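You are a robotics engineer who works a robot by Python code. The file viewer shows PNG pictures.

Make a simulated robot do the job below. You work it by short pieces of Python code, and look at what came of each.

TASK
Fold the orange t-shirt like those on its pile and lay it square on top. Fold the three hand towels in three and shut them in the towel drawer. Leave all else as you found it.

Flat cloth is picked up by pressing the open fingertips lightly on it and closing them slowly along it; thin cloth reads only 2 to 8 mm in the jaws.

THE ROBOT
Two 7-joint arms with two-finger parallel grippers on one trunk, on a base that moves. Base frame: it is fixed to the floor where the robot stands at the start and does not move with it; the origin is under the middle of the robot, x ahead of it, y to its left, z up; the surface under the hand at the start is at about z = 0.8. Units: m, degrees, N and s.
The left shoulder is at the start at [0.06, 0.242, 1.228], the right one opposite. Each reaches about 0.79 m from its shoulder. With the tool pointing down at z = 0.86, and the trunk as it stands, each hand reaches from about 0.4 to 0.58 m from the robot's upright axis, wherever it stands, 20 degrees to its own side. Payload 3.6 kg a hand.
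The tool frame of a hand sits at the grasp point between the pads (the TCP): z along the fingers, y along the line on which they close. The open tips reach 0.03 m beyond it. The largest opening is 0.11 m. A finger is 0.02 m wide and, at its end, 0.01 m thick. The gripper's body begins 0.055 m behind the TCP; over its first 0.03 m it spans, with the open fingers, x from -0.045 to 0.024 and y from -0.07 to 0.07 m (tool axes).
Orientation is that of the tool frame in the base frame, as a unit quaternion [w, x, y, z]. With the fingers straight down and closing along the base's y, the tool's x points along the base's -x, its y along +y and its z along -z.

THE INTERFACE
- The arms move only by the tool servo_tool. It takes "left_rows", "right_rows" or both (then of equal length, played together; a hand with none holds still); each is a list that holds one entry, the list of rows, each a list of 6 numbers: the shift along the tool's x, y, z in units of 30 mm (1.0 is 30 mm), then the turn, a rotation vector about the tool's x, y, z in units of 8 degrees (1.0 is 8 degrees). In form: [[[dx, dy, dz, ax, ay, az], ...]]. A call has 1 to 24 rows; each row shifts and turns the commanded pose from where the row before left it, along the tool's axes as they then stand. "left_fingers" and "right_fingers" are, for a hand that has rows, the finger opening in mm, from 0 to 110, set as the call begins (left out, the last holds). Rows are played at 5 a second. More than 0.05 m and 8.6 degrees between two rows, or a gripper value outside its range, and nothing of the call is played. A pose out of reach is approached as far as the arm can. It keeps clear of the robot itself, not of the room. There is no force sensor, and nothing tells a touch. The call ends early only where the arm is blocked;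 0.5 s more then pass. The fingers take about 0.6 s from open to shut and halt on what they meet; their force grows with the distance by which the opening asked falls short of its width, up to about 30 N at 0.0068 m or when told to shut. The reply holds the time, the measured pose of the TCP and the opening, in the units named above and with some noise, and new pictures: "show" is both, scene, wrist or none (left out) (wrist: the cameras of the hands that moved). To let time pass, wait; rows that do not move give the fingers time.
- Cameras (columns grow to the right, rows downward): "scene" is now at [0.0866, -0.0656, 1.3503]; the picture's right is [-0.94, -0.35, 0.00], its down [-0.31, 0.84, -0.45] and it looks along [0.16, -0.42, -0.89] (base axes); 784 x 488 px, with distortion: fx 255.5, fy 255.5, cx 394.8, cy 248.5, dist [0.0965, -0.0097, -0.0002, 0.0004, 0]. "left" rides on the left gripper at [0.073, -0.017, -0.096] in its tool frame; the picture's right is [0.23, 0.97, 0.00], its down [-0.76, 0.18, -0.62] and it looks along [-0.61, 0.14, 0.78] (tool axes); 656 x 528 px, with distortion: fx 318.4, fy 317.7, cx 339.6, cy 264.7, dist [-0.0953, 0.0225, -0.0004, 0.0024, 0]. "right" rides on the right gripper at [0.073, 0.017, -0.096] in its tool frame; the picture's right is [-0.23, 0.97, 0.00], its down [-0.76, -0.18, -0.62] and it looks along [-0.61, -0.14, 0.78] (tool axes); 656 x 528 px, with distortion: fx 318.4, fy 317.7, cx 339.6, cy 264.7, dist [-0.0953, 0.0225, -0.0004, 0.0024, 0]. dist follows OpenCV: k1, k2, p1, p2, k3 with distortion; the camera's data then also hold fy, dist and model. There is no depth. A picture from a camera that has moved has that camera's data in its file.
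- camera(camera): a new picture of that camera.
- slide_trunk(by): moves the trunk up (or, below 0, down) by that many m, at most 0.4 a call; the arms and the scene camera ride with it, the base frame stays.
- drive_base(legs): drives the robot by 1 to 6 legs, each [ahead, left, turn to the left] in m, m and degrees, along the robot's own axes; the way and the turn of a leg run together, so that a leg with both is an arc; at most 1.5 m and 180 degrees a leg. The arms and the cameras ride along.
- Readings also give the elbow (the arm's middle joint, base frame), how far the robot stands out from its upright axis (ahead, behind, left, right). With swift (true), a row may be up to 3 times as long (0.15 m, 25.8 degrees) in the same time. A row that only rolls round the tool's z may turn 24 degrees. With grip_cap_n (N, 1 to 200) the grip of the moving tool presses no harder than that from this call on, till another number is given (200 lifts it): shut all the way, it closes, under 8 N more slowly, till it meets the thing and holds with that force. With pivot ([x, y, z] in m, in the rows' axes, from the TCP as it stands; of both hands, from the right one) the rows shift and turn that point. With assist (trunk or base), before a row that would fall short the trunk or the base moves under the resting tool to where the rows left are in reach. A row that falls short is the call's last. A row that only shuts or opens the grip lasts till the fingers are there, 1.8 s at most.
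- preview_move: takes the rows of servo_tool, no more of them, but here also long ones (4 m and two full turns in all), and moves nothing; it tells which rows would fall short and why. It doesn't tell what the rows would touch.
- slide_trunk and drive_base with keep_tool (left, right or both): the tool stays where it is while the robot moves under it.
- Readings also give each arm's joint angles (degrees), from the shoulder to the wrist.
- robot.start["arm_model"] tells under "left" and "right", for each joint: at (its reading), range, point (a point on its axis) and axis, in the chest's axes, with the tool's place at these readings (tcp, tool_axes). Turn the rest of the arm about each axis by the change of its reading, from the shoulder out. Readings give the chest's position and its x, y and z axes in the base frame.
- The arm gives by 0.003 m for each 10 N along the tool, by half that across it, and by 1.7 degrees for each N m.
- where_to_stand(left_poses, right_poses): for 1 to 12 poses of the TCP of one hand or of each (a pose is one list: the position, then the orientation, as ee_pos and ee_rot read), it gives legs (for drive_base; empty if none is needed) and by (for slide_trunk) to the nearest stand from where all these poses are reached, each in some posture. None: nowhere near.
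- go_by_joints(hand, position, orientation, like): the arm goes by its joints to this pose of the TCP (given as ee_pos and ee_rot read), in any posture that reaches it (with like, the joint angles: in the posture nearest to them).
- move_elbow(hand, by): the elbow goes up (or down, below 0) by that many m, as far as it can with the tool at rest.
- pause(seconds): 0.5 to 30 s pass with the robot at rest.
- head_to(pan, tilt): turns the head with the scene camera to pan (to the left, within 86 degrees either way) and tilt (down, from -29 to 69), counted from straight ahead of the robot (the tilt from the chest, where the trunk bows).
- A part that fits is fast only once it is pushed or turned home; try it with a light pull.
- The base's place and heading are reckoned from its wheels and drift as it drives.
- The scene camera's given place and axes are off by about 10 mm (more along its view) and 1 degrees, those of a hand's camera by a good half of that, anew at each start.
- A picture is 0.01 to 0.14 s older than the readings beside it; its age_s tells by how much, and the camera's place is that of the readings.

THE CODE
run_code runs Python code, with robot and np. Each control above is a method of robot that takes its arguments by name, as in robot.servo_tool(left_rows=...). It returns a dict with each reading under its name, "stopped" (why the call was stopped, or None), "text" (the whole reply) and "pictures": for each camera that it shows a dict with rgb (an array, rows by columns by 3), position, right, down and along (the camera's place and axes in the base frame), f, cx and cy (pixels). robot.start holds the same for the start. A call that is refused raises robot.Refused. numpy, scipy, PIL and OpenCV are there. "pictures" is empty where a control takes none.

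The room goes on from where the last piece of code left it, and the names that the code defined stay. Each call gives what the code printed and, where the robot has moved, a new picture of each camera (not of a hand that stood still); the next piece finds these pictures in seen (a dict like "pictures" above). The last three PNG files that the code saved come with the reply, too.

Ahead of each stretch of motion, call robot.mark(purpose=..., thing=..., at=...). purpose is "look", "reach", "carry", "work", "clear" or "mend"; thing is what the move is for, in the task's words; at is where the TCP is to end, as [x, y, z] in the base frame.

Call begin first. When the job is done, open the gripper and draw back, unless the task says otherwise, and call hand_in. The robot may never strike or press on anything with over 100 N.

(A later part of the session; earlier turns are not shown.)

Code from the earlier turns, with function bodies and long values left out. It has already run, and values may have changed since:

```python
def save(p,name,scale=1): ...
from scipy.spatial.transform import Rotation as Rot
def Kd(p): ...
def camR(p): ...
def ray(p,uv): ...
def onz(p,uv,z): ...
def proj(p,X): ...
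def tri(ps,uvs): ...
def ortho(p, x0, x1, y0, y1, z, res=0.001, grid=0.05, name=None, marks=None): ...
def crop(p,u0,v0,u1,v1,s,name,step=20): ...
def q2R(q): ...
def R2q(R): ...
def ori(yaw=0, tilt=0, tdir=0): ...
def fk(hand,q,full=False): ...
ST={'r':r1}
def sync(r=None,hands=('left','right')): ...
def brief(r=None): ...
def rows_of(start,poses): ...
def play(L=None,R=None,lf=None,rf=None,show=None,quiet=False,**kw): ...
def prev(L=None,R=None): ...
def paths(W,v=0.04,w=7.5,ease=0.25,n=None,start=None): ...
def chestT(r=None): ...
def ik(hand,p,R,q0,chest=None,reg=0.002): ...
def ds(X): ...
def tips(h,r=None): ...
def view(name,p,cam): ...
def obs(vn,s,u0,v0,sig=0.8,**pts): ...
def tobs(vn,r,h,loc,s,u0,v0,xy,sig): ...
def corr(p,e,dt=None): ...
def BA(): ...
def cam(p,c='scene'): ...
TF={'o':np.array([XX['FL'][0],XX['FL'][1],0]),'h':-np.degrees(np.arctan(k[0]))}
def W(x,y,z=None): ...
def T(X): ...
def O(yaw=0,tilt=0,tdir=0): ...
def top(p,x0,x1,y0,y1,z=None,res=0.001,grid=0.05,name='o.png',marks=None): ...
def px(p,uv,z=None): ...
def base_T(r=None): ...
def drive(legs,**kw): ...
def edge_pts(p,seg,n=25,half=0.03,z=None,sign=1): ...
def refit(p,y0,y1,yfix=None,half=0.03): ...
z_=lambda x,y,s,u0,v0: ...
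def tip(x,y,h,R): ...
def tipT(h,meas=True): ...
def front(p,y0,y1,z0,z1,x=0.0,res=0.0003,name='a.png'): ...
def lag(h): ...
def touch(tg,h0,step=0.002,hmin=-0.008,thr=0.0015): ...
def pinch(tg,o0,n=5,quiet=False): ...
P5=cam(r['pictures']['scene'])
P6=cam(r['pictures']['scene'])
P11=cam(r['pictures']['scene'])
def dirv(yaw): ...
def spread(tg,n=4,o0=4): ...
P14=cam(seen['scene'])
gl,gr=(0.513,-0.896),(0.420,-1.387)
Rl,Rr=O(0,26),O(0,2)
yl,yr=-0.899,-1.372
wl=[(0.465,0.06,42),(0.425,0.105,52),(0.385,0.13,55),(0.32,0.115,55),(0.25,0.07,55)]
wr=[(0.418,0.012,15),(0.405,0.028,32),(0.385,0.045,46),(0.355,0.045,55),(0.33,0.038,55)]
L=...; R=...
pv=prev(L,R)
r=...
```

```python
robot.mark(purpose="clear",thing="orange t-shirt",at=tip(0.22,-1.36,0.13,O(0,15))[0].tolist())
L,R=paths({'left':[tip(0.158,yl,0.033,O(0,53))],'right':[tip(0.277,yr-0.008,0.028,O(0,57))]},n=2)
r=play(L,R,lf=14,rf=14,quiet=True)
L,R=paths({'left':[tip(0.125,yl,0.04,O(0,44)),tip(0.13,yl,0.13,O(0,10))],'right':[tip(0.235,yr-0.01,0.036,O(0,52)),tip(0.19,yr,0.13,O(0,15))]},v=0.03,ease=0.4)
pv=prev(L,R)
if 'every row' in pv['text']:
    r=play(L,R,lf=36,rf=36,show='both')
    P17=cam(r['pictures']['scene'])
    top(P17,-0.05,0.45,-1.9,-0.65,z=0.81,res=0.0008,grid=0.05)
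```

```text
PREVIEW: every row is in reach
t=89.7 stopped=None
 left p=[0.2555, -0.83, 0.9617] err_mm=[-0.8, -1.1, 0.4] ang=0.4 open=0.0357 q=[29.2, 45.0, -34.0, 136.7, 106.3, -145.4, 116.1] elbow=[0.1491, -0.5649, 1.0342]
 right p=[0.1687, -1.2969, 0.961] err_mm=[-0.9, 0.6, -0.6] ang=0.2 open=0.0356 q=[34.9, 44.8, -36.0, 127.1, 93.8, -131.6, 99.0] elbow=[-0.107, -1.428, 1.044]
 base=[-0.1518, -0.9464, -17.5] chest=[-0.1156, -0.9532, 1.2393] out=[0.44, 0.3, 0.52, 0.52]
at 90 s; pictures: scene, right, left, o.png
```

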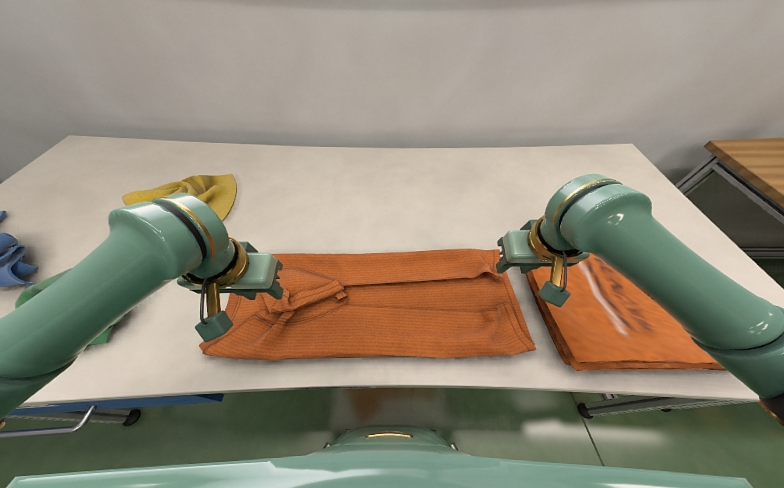

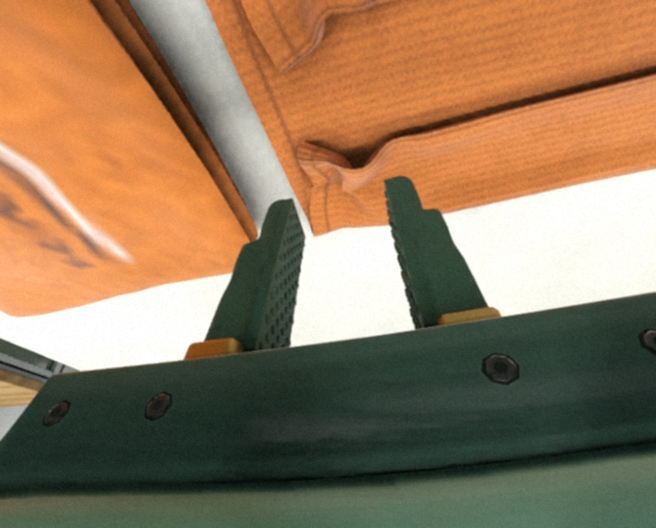

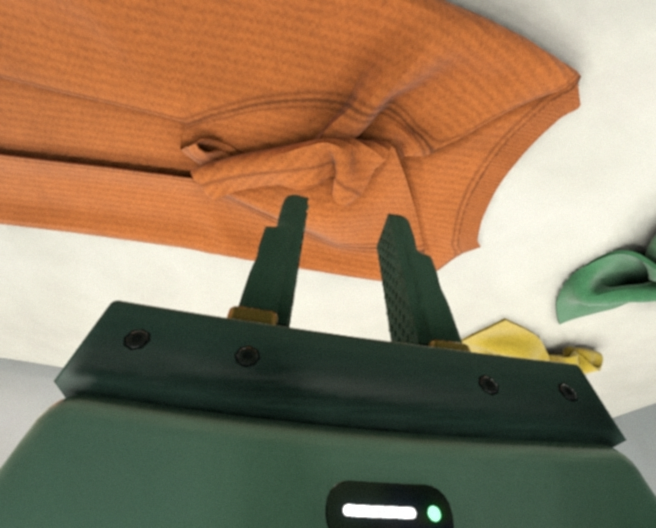

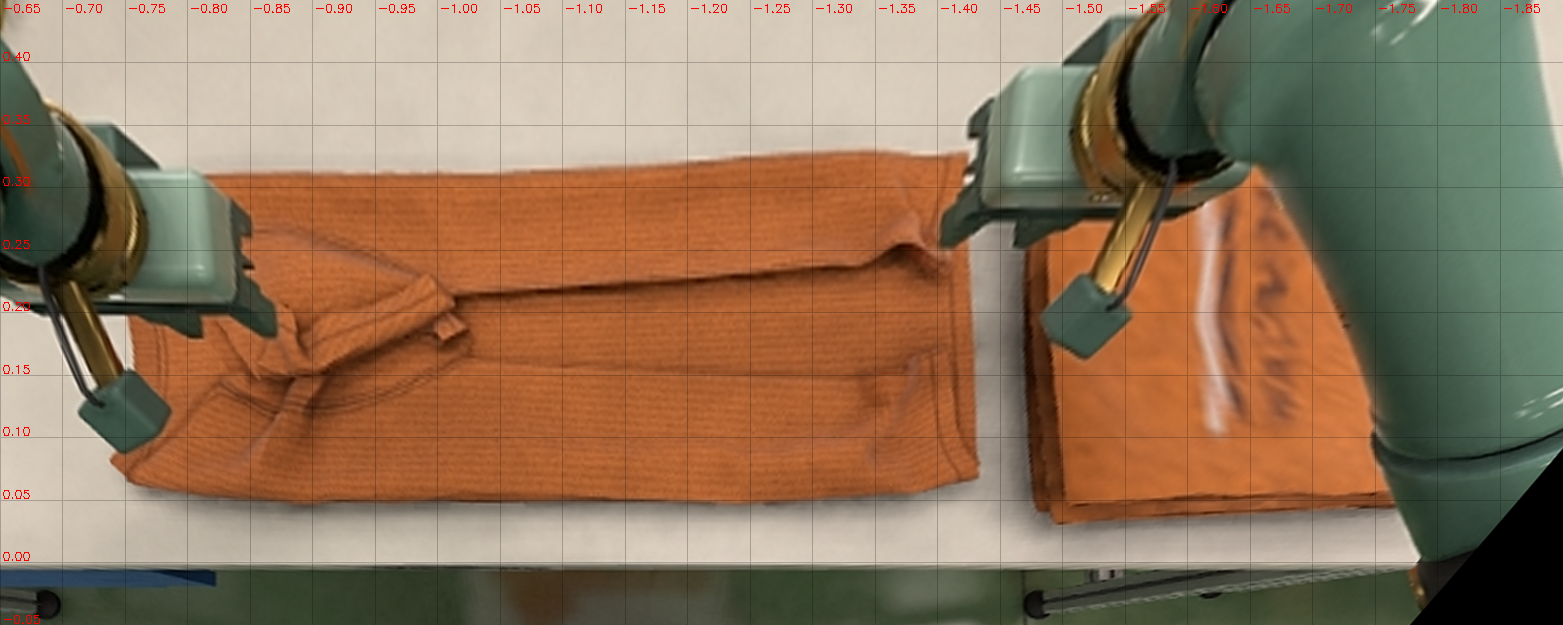

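```python
L17=cam(seen['left'],'left'); R17=cam(seen['right'],'right')
crop(P17,230,255,370,335,10,'a.png',10); crop(L17,150,70,450,250,5,'b.png',20)
# base front from two trunk heights
print('base front',T(tri([P11,P14],[(391,429),(391,439)])[0]))
print('leg foot',px(P17,[(583,409)],0.01), px(P6,[(563,350)],0.01))
for z in (0.7,0.75,0.8): print('wood table',z,px(P5,[(668,106),(783,165)],z).tolist(),px(P17,[(706,143)],z).tolist())
print('wood corner',T(tri([P5,P17],[(668,106),(706,143)])[0]))
crop(P11,500,220,784,390,5.5,'c.png',10)
```

```text
base front [-0.03870094 -1.13186418  0.22063269]
leg foot [[ 0.0547 -1.969   0.01  ]] [[ 0.0584 -1.9812  0.01  ]]
wood table 0.7 [[1.0364, -2.4653, 0.7], [0.5606, -2.5753, 0.7]] [[0.9668, -2.4501, 0.7]]
wood table 0.75 [[0.9337, -2.3649, 0.75], [0.4936, -2.4667, 0.75]] [[0.8884, -2.3525, 0.75]]
wood table 0.8 [[0.831, -2.2646, 0.8], [0.4266, -2.3581, 0.8]] [[0.81, -2.2548, 0.8]]
wood corner [ 0.76256765 -2.19677991  0.83178102]
at 90 s; pictures: a.png, b.png, c.png
```

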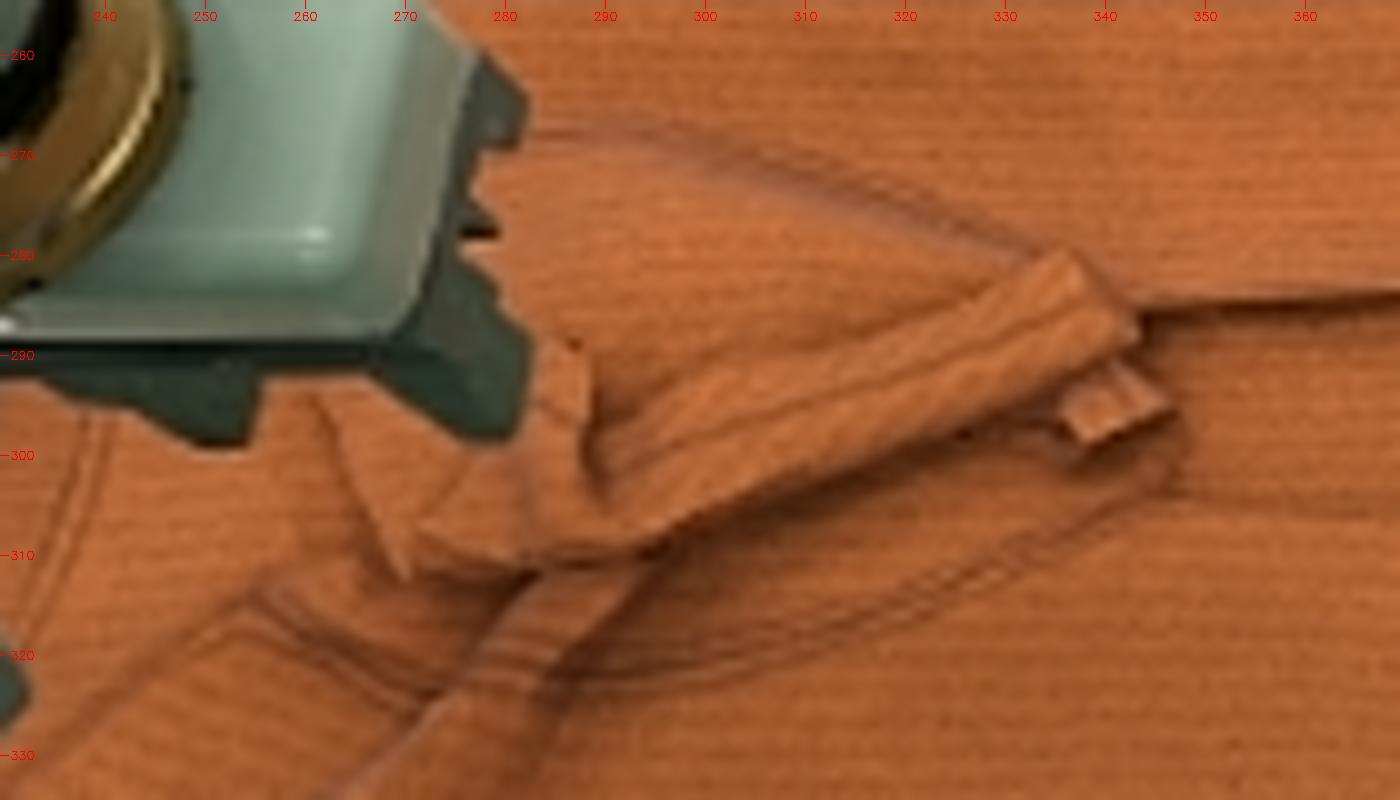

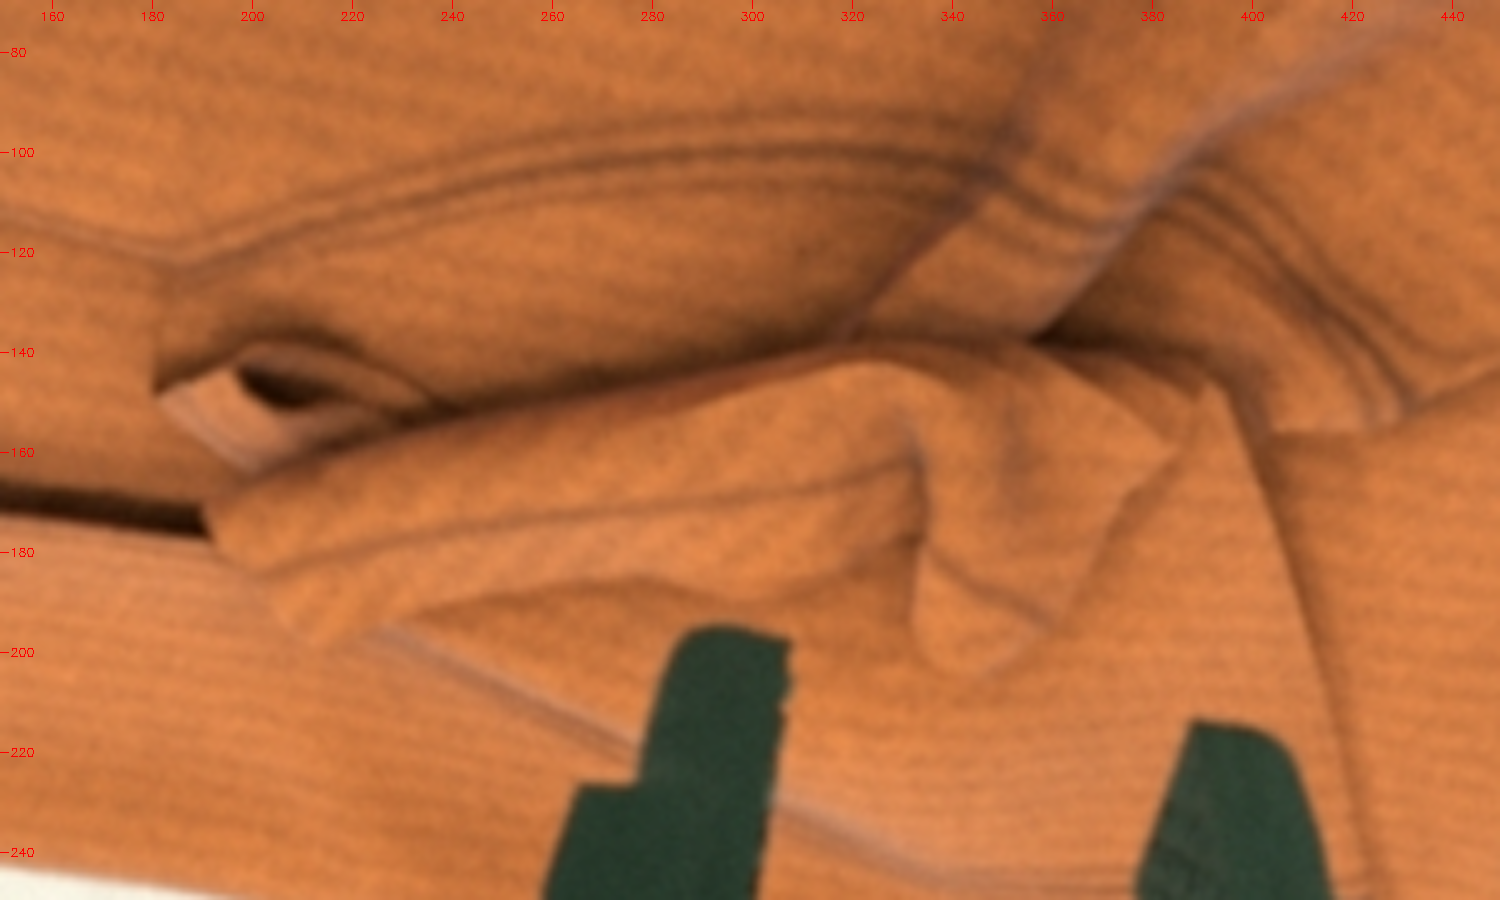

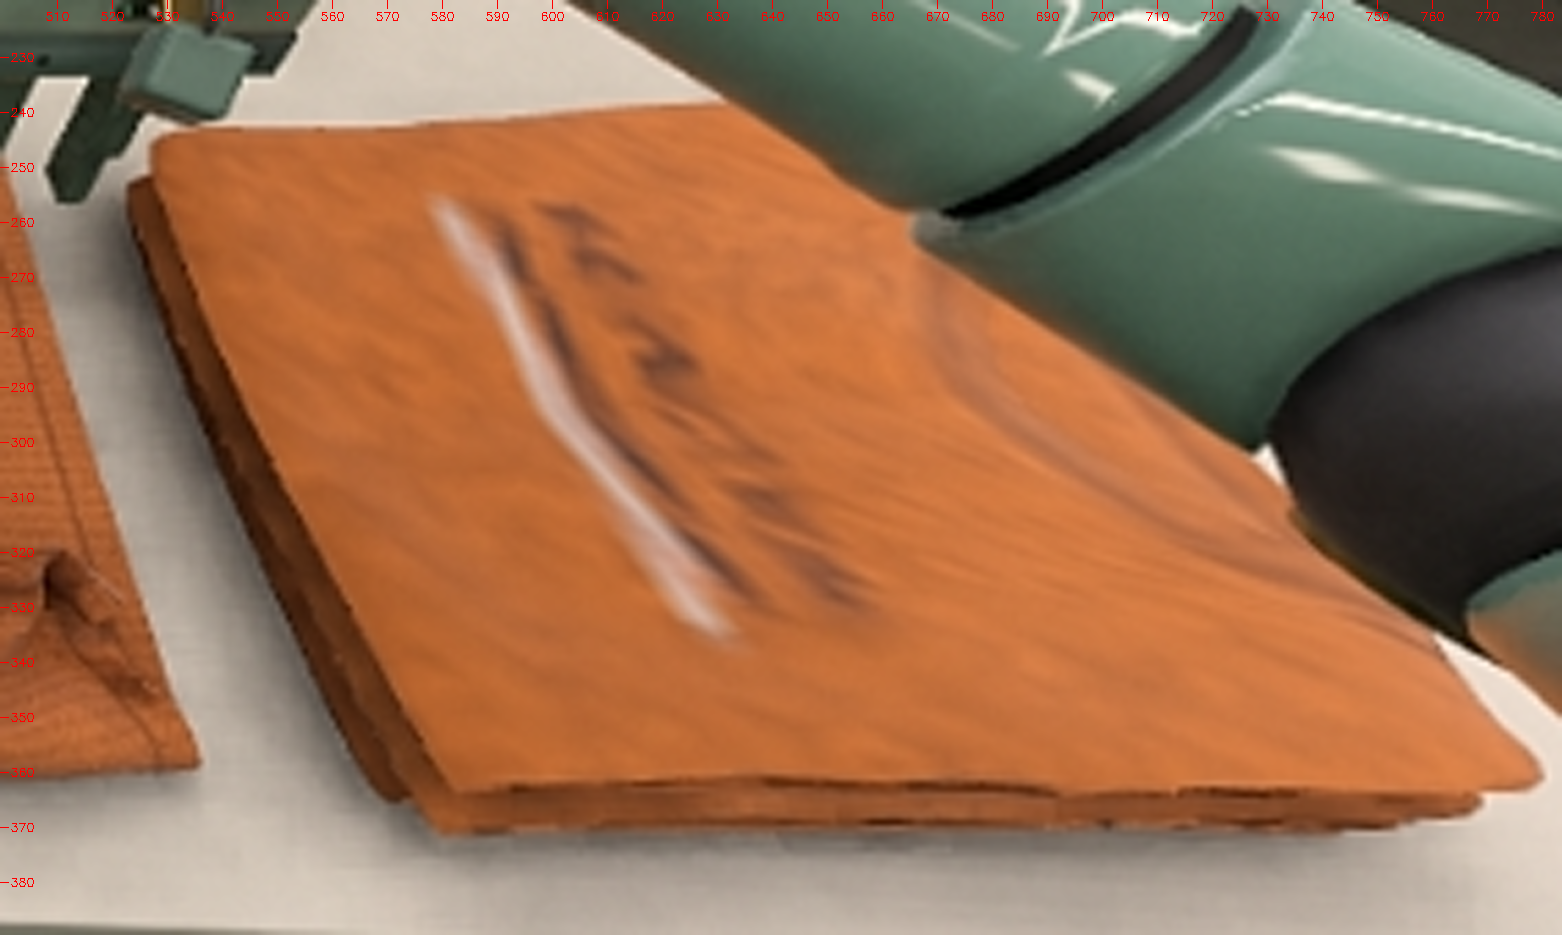

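```python
def chest_at(z,bx,by,bh=0):
    pit=np.radians(max(0,6.43+(1.2292-z)*50.5)); x=0.0405+0.352*(np.sin(pit)-np.sin(np.radians(6.43)))
    a=np.radians(bh); Cm=(Rot.from_euler('z',TF['h']+bh,degrees=True)*Rot.from_euler('y',pit)).as_matrix()
    return W(bx+x*np.cos(a),by+x*np.sin(a),z),Cm
def swing(hand,poses,chest,q0=None):
    q=q0 or [45,45,-50,100,90,-120,60]; out=[]
    for p,Rr in poses:
        best=None
        for q7 in ([None] if out else [-120,-30,60,140]):
            qq=list(q) if q7 is None else list(q[:6])+[q7]
            s=ik(hand,p,Rr,qq,chest)
            if best is None or s[1]+s[2]*0.003<best[1]+best[2]*0.003-1e-4: best=s
        q=best[0]; out.append(best)
    return out
def show(res):
    for q,e,ea,el in res: print('   ',q.round(0).astype(int).tolist(),'err %.3f %.1f'%(e,ea),'elbow',T(el).round(2).tolist())
for by in (-1.75,-1.9):
  ch=chest_at(1.239,-0.235,by)
  for h,x,yaw in (('left',0.30,-90),('right',0.10,90),('right',0.10,-90)):
    print(by,h,yaw); show(swing(h,[tip(x,-1.79,0.06,O(yaw,t,90)) for t in (0,30,50,65,80)],ch))
for by in (-1.15,-1.3):
  ch=chest_at(1.239,-0.235,by)
  for h,x,yaw in (('left',0.28,-90),('right',0.085,90),('right',0.085,-90)):
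    print('start',by,h,yaw); show(swing(h,[tip(x,-1.14,0.005,O(yaw,t,-90)) for t in (0,20,40)],ch))
```

```text
-1.75 left -90
    [65, -11, -59, 45, 79, -111, -7] err 0.000 0.0 elbow [0.09, -1.59, 1.1]
    [75, -23, -90, 29, 97, -121, 5] err 0.035 4.2 elbow [0.08, -1.66, 1.14]
    [71, -23, -90, 34, 98, -144, 22] err 0.077 8.9 elbow [0.07, -1.66, 1.12]
    [68, -23, -93, 35, 108, -164, 37] err 0.106 12.5 elbow [0.07, -1.66, 1.11]
    [68, -23, -105, 33, 108, -164, 34] err 0.129 18.6 elbow [0.06, -1.66, 1.1]
-1.75 right 90
    [56, 21, -79, 114, 97, -125, 40] err 0.000 0.0 elbow [0.06, -2.07, 1.05]
    [36, 36, -59, 122, 83, -89, 3] err 0.000 0.0 elbow [-0.03, -2.16, 1.01]
    [22, 40, -47, 118, 91, -67, -27] err 0.000 0.0 elbow [-0.09, -2.18, 1.0]
    [12, 38, -37, 110, 108, -63, -52] err 0.000 0.0 elbow [-0.13, -2.17, 0.98]
    [6, 31, -29, 100, 128, -70, -71] err 0.000 0.0 elbow [-0.15, -2.14, 0.96]
-1.75 right -90
    [49, 19, -71, 114, 98, -134, -139] err 0.000 0.0 elbow [0.03, -2.07, 1.02]
    [69, 42, -97, 122, 79, -59, -172] err 0.000 0.0 elbow [0.05, -2.18, 1.12]
    [93, 39, -135, 118, 53, -1, -172] err 0.000 0.0 elbow [0.08, -2.17, 1.2]
    [84, 43, -134, 110, 35, 21, -172] err 0.000 0.0 elbow [0.06, -2.19, 1.17]
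    [69, 45, -122, 100, 17, 41, -172] err 0.000 0.0 elbow [0.03, -2.19, 1.12]
-1.9 left -90
    [58, 13, -54, 72, 88, -122, -5] err 0.000 0.0 elbow [0.08, -1.61, 1.06]
    [64, -3, -66, 52, 85, -142, 11] err 0.000 0.0 elbow [0.09, -1.7, 1.08]
    [70, -23, -87, 14, 80, -130, -2] err 0.004 0.5 elbow [0.07, -1.81, 1.12]
    [66, -23, -90, 17, 81, -145, 10] err 0.030 3.5 elbow [0.06, -1.81, 1.1]
    [62, -23, -90, 17, 84, -164, 25] err 0.056 6.3 elbow [0.05, -1.81, 1.08]
-1.9 right 90
    [53, -8, -76, 87, 92, -130, 41] err 0.000 0.0 elbow [0.05, -2.07, 1.03]
    [38, 8, -64, 105, 73, -98, 13] err 0.000 0.0 elbow [-0.0, -2.16, 0.98]
    [27, 15, -55, 107, 73, -74, -12] err 0.000 0.0 elbow [-0.05, -2.2, 0.95]
    [18, 16, -48, 103, 84, -61, -37] err 0.000 0.0 elbow [-0.09, -2.2, 0.94]
    [11, 11, -39, 94, 104, -61, -64] err 0.000 0.0 elbow [-0.13, -2.18, 0.93]
-1.9 right -90
    [51, -8, -74, 87, 91, -133, -139] err 0.000 0.0 elbow [0.04, -2.07, 1.03]
    [36, 7, -62, 105, 73, -100, -168] err 0.000 0.0 elbow [-0.01, -2.16, 0.97]
    [65, 23, -99, 107, 65, -34, -172] err 0.000 0.0 elbow [0.07, -2.24, 1.08]
    [68, 25, -111, 103, 48, -2, -172] err 0.000 0.0 elbow [0.08, -2.25, 1.09]
    [61, 25, -110, 94, 30, 22, -172] err 0.000 0.0 elbow [0.06, -2.25, 1.06]
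start -1.15 left -90
    [52, -4, -50, 57, 68, -113, -10] err 0.000 0.0 elbow [0.06, -0.95, 1.04]
    [45, 4, -41, 67, 75, -102, -23] err 0.000 0.0 elbow [0.04, -0.91, 1.01]
    [39, 6, -30, 67, 85, -93, -41] err 0.000 0.0 elbow [0.01, -0.89, 0.99]
start -1.15 right 90
    [33, 7, -65, 103, 80, -136, 32] err 0.000 0.0 elbow [-0.02, -1.4, 0.97]
    [51, -2, -85, 87, 104, -149, 57] err 0.000 0.0 elbow [0.04, -1.35, 1.02]
    [61, -17, -103, 65, 126, -155, 65] err 0.000 0.0 elbow [0.06, -1.27, 1.07]
start -1.15 right -90
    [42, 10, -74, 103, 83, -127, -146] err 0.000 0.0 elbow [0.01, -1.42, 0.99]
    [56, -2, -90, 87, 104, -141, -126] err 0.000 0.0 elbow [0.06, -1.35, 1.04]
    [64, -18, -106, 65, 125, -149, -118] err 0.000 0.0 elbow [0.06, -1.27, 1.08]
start -1.3 left -90
    [47, 18, -47, 75, 79, -117, -14] err 0.000 0.0 elbow [0.04, -0.98, 1.02]
    [41, 22, -35, 76, 87, -105, -31] err 0.000 0.0 elbow [0.01, -0.96, 1.01]
    [37, 22, -24, 69, 100, -100, -49] err 0.000 0.0 elbow [-0.01, -0.95, 1.0]
start -1.3 right 90
    [31, -23, -60, 70, 57, -128, 20] err 0.000 0.0 elbow [-0.05, -1.4, 0.99]
    [56, -23, -90, 61, 94, -128, 41] err 0.033 3.9 elbow [0.03, -1.39, 1.06]
    [53, -23, -90, 61, 111, -157, 62] err 0.086 9.7 elbow [0.02, -1.39, 1.05]
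start -1.3 right -90
    [47, -17, -78, 70, 76, -117, -151] err 0.000 0.0 elbow [0.02, -1.42, 1.02]
    [56, -23, -90, 61, 94, -128, -139] err 0.033 3.9 elbow [0.03, -1.39, 1.06]
    [53, -23, -90, 61, 111, -157, -118] err 0.087 9.7 elbow [0.02, -1.39, 1.05]
at 90 s; pictures: none, as the robot has not moved
```

```python
bx,by,bh=base_T(); print(bx,by,bh)
L,R=paths({'left':[tip(0.30,by+0.113,0.12,O())],'right':[tip(0.095,by+0.113,0.12,O())]},v=0.045,ease=0.5)
pv=prev(L,R)
pv2=prev(L+[tip(0.30,by+0.113,0.005,O()),tip(0.30,by+0.09,0.15,O()),tip(0.305,by-0.02,0.045,O())],R+[tip(0.095,by+0.113,0.005,O()),tip(0.095,by+0.09,0.15,O()),tip(0.1,by-0.02,0.045,O())])
```

```text
-0.2294605752005377 -1.1331621332654005 -0.09349987238927326
PREVIEW: every row is in reach
PREVIEW: every row is in reach
at 90 s; pictures: scene
```

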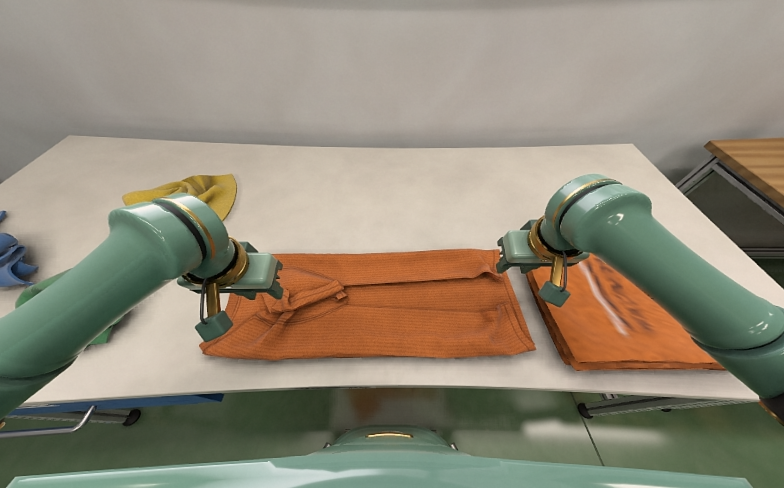

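```python
robot.mark(purpose="reach",thing="orange t-shirt",at=tip(0.095,-1.387,0.007,O())[0].tolist())
r=drive([[0,-0.362,0]])
P18=cam(r['pictures']['scene']); R18=cam(robot.camera(camera='right')['pictures']['right'],'right')
refit(P18,-0.9,-2.0)
crop(P18,330,120,720,400,4,'a.png',10)
top(P18,-0.05,0.9,-2.1,-0.9,z=0.80,res=0.001,grid=0.05)
```

```text
t=92.5 stopped=None
 left p=[0.1481, -1.1709, 0.9614] err_mm=[0.0, 0.0, 0.0] ang=0.0 open=0.0357 q=[29.2, 45.0, -34.0, 136.7, 106.3, -145.4, 116.1] elbow=[0.042, -0.9059, 1.0339]
 right p=[0.061, -1.6378, 0.9611] err_mm=[0.0, 0.0, 0.0] ang=0.0 open=0.0356 q=[34.9, 44.8, -36.0, 127.1, 93.8, -131.6, 99.0] elbow=[-0.2159, -1.7687, 1.0442]
 base=[-0.2584, -1.2842, -17.6] chest=[-0.223, -1.2935, 1.2393] out=[0.44, 0.3, 0.52, 0.52]
base in table frame [-0.2301 -1.4874 -0.1935]
edge n 30 x at mid 0.0030 angle -0.10 rms 0.0003
base in table frame [-0.2333 -1.487  -0.2941]
at 92 s; pictures: scene, right, left, a.png, o.png
```

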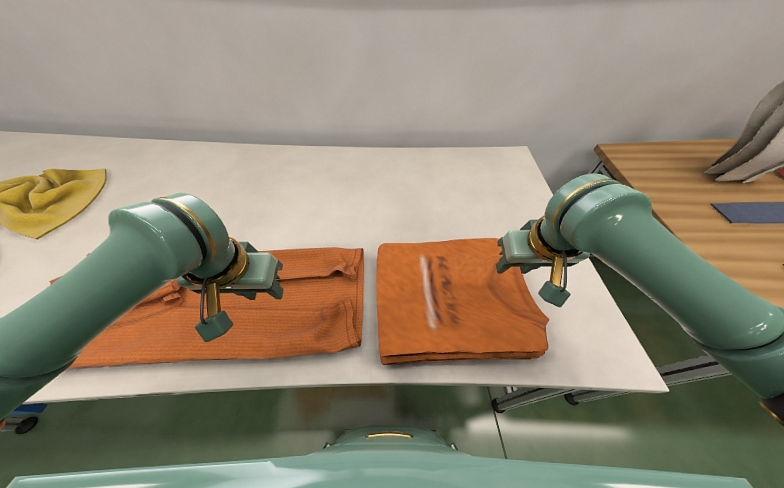

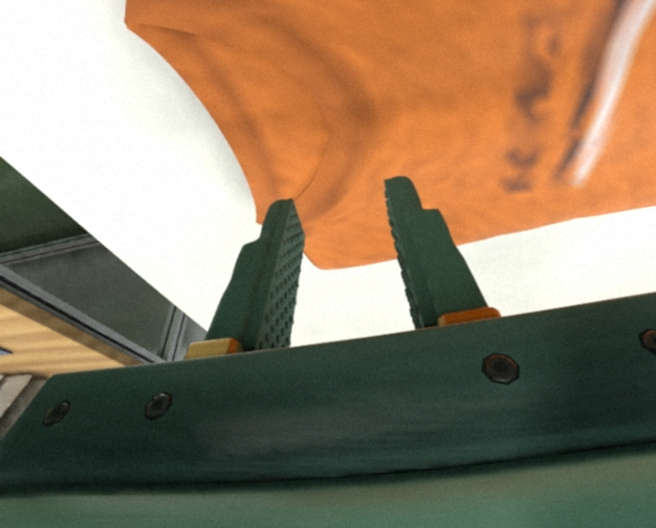

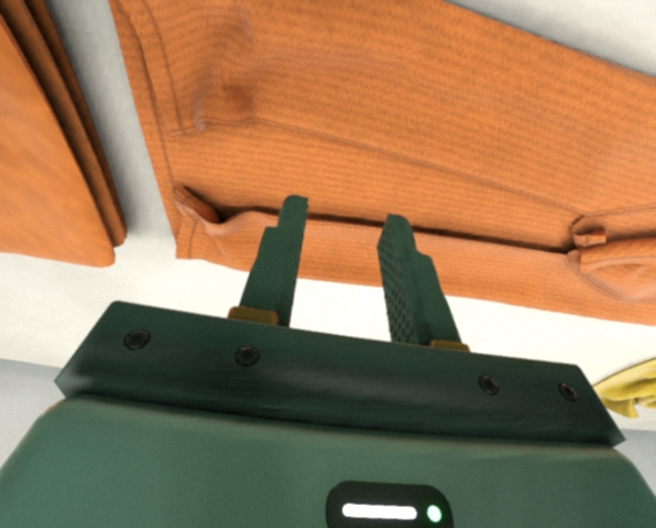

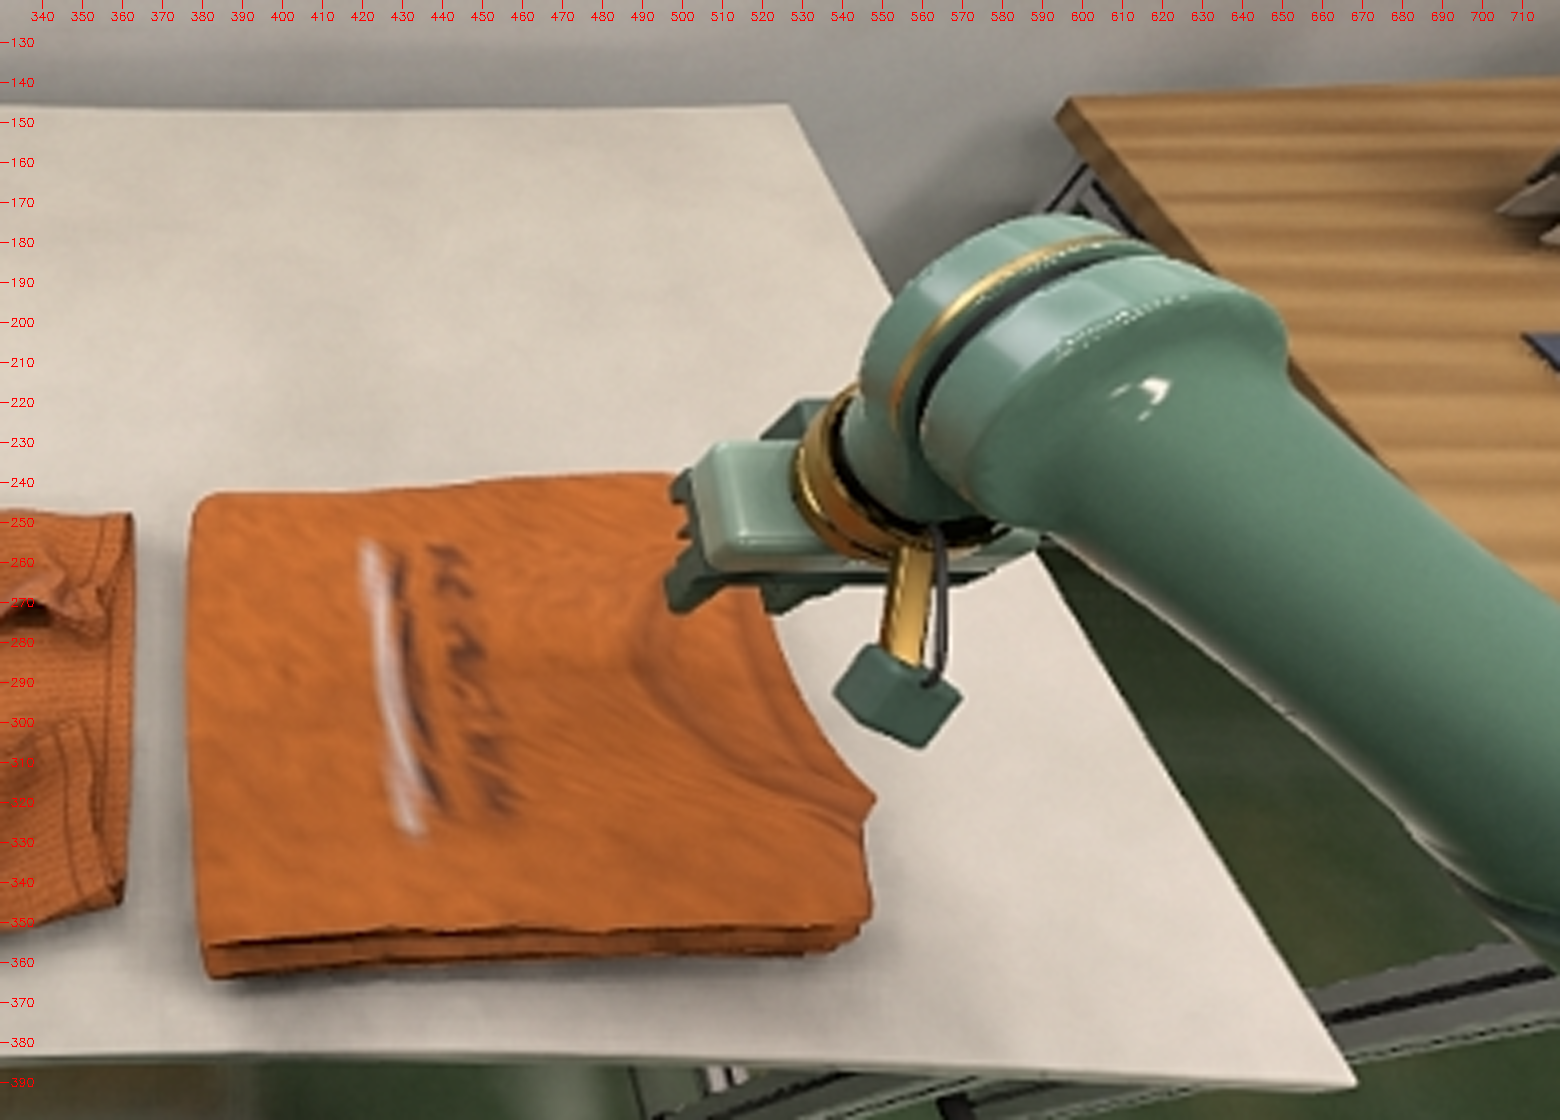

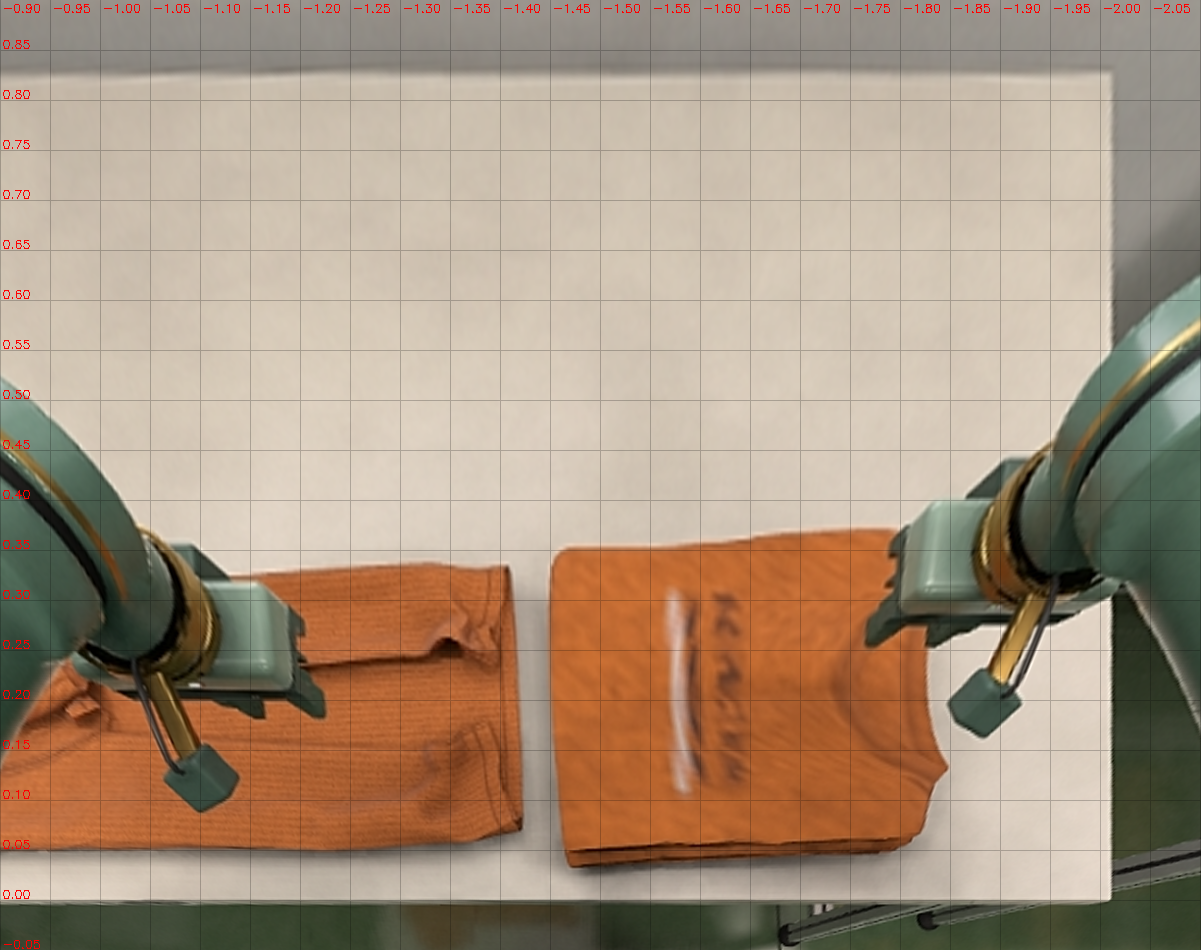

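```python
dy=px(P18,[z_(1357,1082,4,330,120)])[0,1]+2.025; TF['o']=W(0,dy,0); print(dy,base_T())
L18=cam(seen['left'],'left')
for n,ps,uv in [('collar near',[P18,R18],[z_(877,798,4,330,120),(124,22)]),('far-left',[P18,L18],[z_(203,497,4,330,120),(112,263)]),('hem far',[P18,L18],[z_(133,513,4,330,120),(176,258)]),('white top',[P18,R18],[z_(368,542,4,330,120),(577,183)])]:
    X,e=tri(ps,uv); print(n,T(X).round(4),np.round(e,4))
print('near-left',px(P18,[z_(204,945,4,330,120)],0.852),'near-right',px(P18,[z_(873,915,4,330,120)],0.836),'far-right',px(R18,[(318,268)],0.836),'collar far',px(R18,[(256,221)],0.836))
top(P18,0.0,0.4,-1.55,-1.25,z=0.807,res=0.0005,grid=0.02,name='a.png')
top(L18,0.0,0.4,-1.55,-1.25,z=0.807,res=0.0005,grid=0.02,name='b.png')
```

```text
0.014799999999999702 (np.float64(-0.23329583340720234), np.float64(-1.5017729319608355), np.float64(-0.29408105983191746))
collar near [ 0.1175 -1.8385  0.8372] [0.0008 0.0008]
far-left [ 0.3106 -1.4758  0.8469] [0.0017 0.0017]
hem far [ 0.3258 -1.4253  0.8123] [0.0005 0.0005]
white top [ 0.2724 -1.5794  0.8528] [0. 0.]
near-left [[ 0.0363 -1.483   0.852 ]] near-right [[ 0.0582 -1.8151  0.836 ]] far-right [[ 0.3458 -1.7957  0.836 ]] collar far [[ 0.2681 -1.829   0.836 ]]
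at 92 s; pictures: a.png, b.png
```

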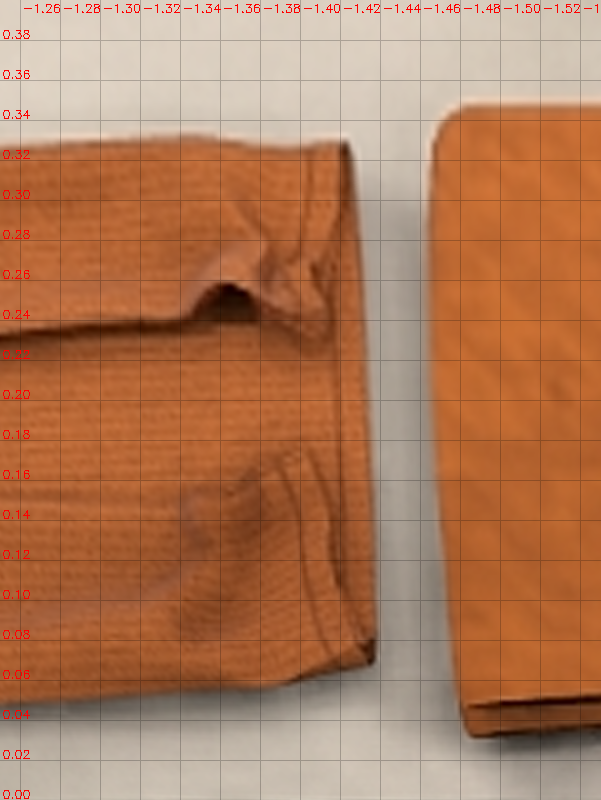

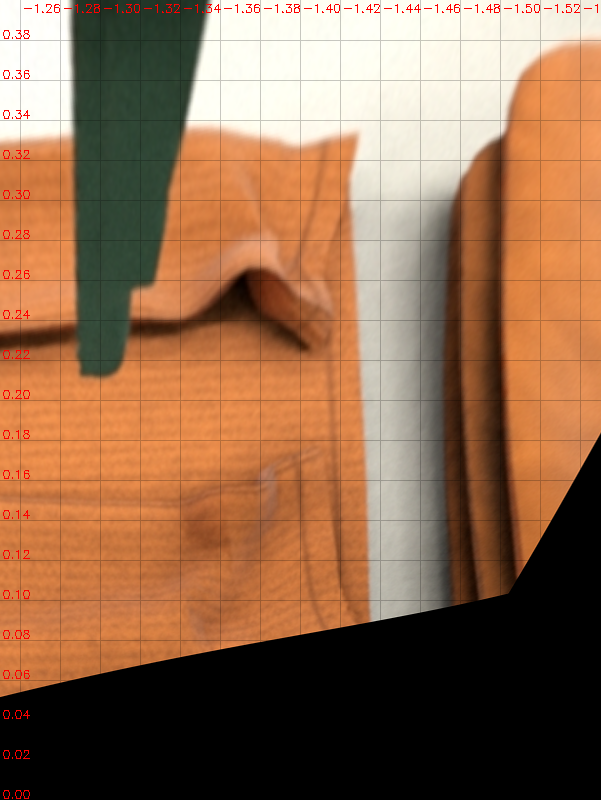

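```python
gl,gr=(0.302,-1.386),(0.097,-1.394)
Rl=Rr=O(3)
L,R=paths({'left':[tip(0.26,-1.33,0.125,O(2,3)),tip(gl[0],gl[1],0.06,Rl),tip(*gl,0.0055,Rl)],
           'right':[tip(0.115,-1.48,0.125,O(2,5)),tip(gr[0],gr[1]-0.004,0.075,Rr),tip(*gr,0.0055,Rr)]},v=0.04,ease=0.75)
print(len(L)); pv=prev(L,R)
if 'every row' in pv['text']:
    r=play(L+L[-1:],R+R[-1:],lf=40,rf=40,show='both'); print(tipT('left'),tipT('right'))
```

```text
18
PREVIEW: every row is in reach
t=96.6 stopped=None
 left p=[0.2875, -1.3333, 0.8383] err_mm=[0.4, -0.4, 2.8] ang=0.1 open=0.0397 q=[51.4, 10.3, -48.0, 65.6, 75.9, -114.7, 77.8] elbow=[0.1039, -1.1088, 1.0331]
 right p=[0.0889, -1.2795, 0.8369] err_mm=[-0.1, 0.1, 1.4] ang=0.1 open=0.0396 q=[47.2, -7.8, -77.6, 81.7, 80.0, -120.5, 118.0] elbow=[-0.0613, -1.527, 1.0119]
 base=[-0.2583, -1.2839, -17.6] chest=[-0.2237, -1.294, 1.2394] out=[0.59, 0.3, 0.35, 0.3]
[ 0.3025 -1.3863  0.0083] [ 0.0969 -1.394   0.0069]
at 97 s; pictures: scene, right, left
```

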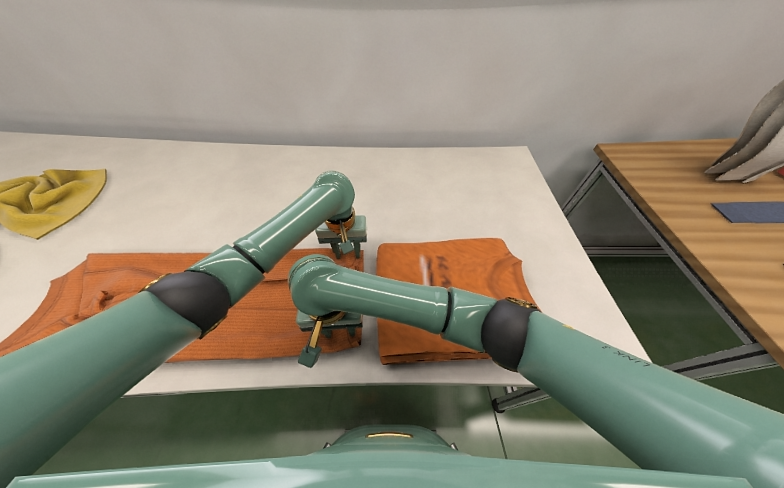

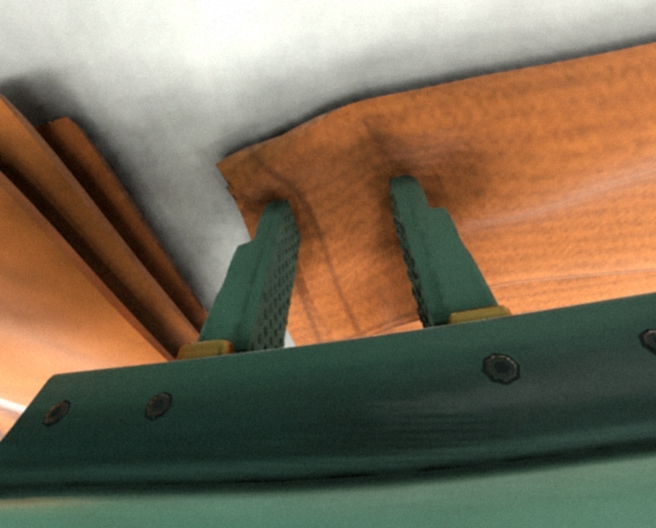

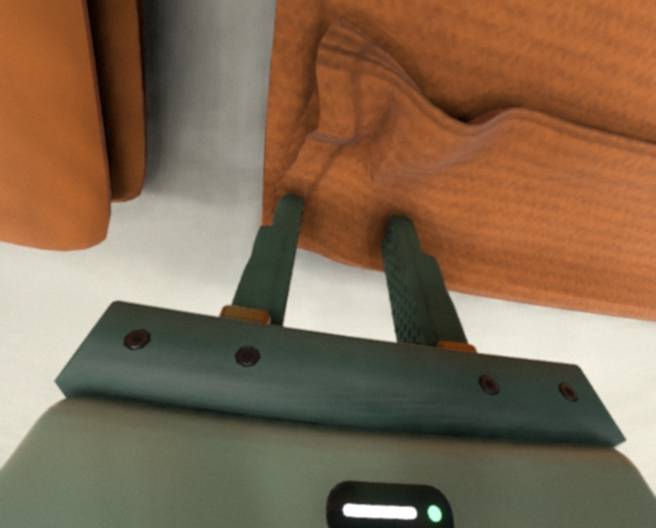

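```python
robot.mark(purpose="carry",thing="orange t-shirt",at=tip(0.10,-1.74,0.045,O(3))[0].tolist())
r=pinch({'left':(*gl,0.0062,Rl,0,0.008),'right':(*gr,0.005,Rr,0,0.008)},40,n=4)
if min(r['left_opening'],r['right_opening'])>0.002:
    L,R=paths({'left':[tip(gl[0]-0.004,gl[1]+0.003,0.08,Rl),tip(gl[0]-0.01,gl[1]-0.035,0.16,Rl)],'right':[tip(gr[0]-0.004,gr[1]+0.003,0.08,Rr),tip(gr[0]-0.01,gr[1]-0.035,0.16,Rr)]},v=0.03,ease=0.6)
    pv=prev(L,R)
    if 'every row' in pv['text']: r=play(L,R,show='both')
```

```text
t 97.2 {'left': (0.03, np.float64(0.0021)), 'right': (0.0298, np.float64(0.0016))}
t 97.9 {'left': (0.0203, np.float64(0.0025)), 'right': (0.0201, np.float64(0.0015))}
t 98.6 {'left': (0.0114, np.float64(0.0027)), 'right': (0.0104, np.float64(0.0015))}
t 99.3 {'left': (0.0077, np.float64(0.0029)), 'right': (0.0028, np.float64(0.0011))}
PREVIEW: every row is in reach
t=101.5 stopped=None
 left p=[0.2671, -1.3642, 0.9903] err_mm=[-0.0, -0.9, 0.3] ang=0.3 open=0.0076 q=[66.9, 12.7, -54.7, 80.0, 109.6, -141.1, 110.2] elbow=[0.149, -1.1122, 1.102]
 right p=[0.068, -1.311, 0.9896] err_mm=[-1.0, -1.0, -0.4] ang=0.3 open=0.0028 q=[71.4, -1.1, -79.6, 104.6, 117.3, -133.9, 146.3] elbow=[0.0032, -1.585, 1.1131]
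 base=[-0.2583, -1.2839, -17.6] chest=[-0.2232, -1.2944, 1.2395] out=[0.58, 0.3, 0.36, 0.3]
at 102 s; pictures: scene, right, left
```

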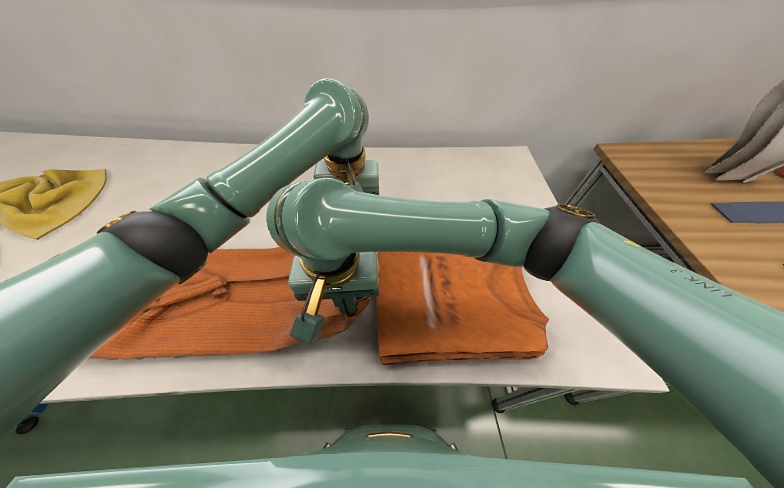

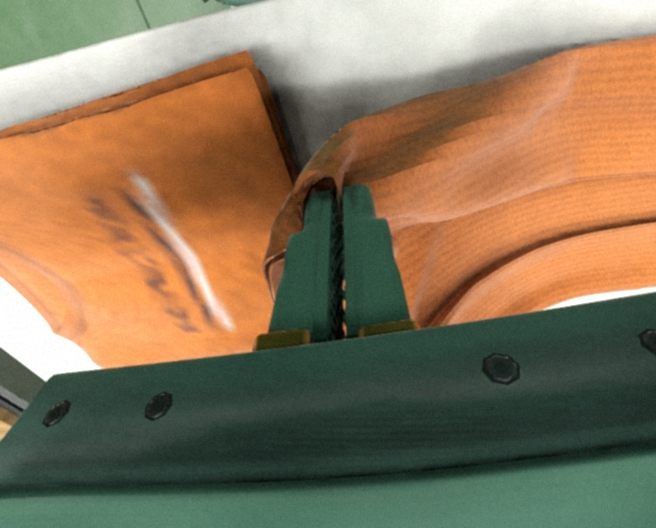

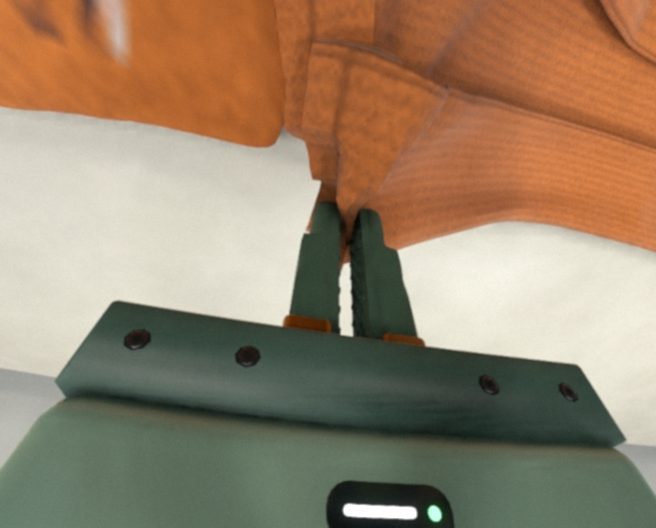

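```python
P19=cam(seen['scene']); R19=cam(seen['right'],'right')
crop(P19,220,240,420,380,7,'a.png',10); crop(R19,220,20,656,350,3.3,'b.png',20)
```

```text
at 102 s; pictures: a.png, b.png
```

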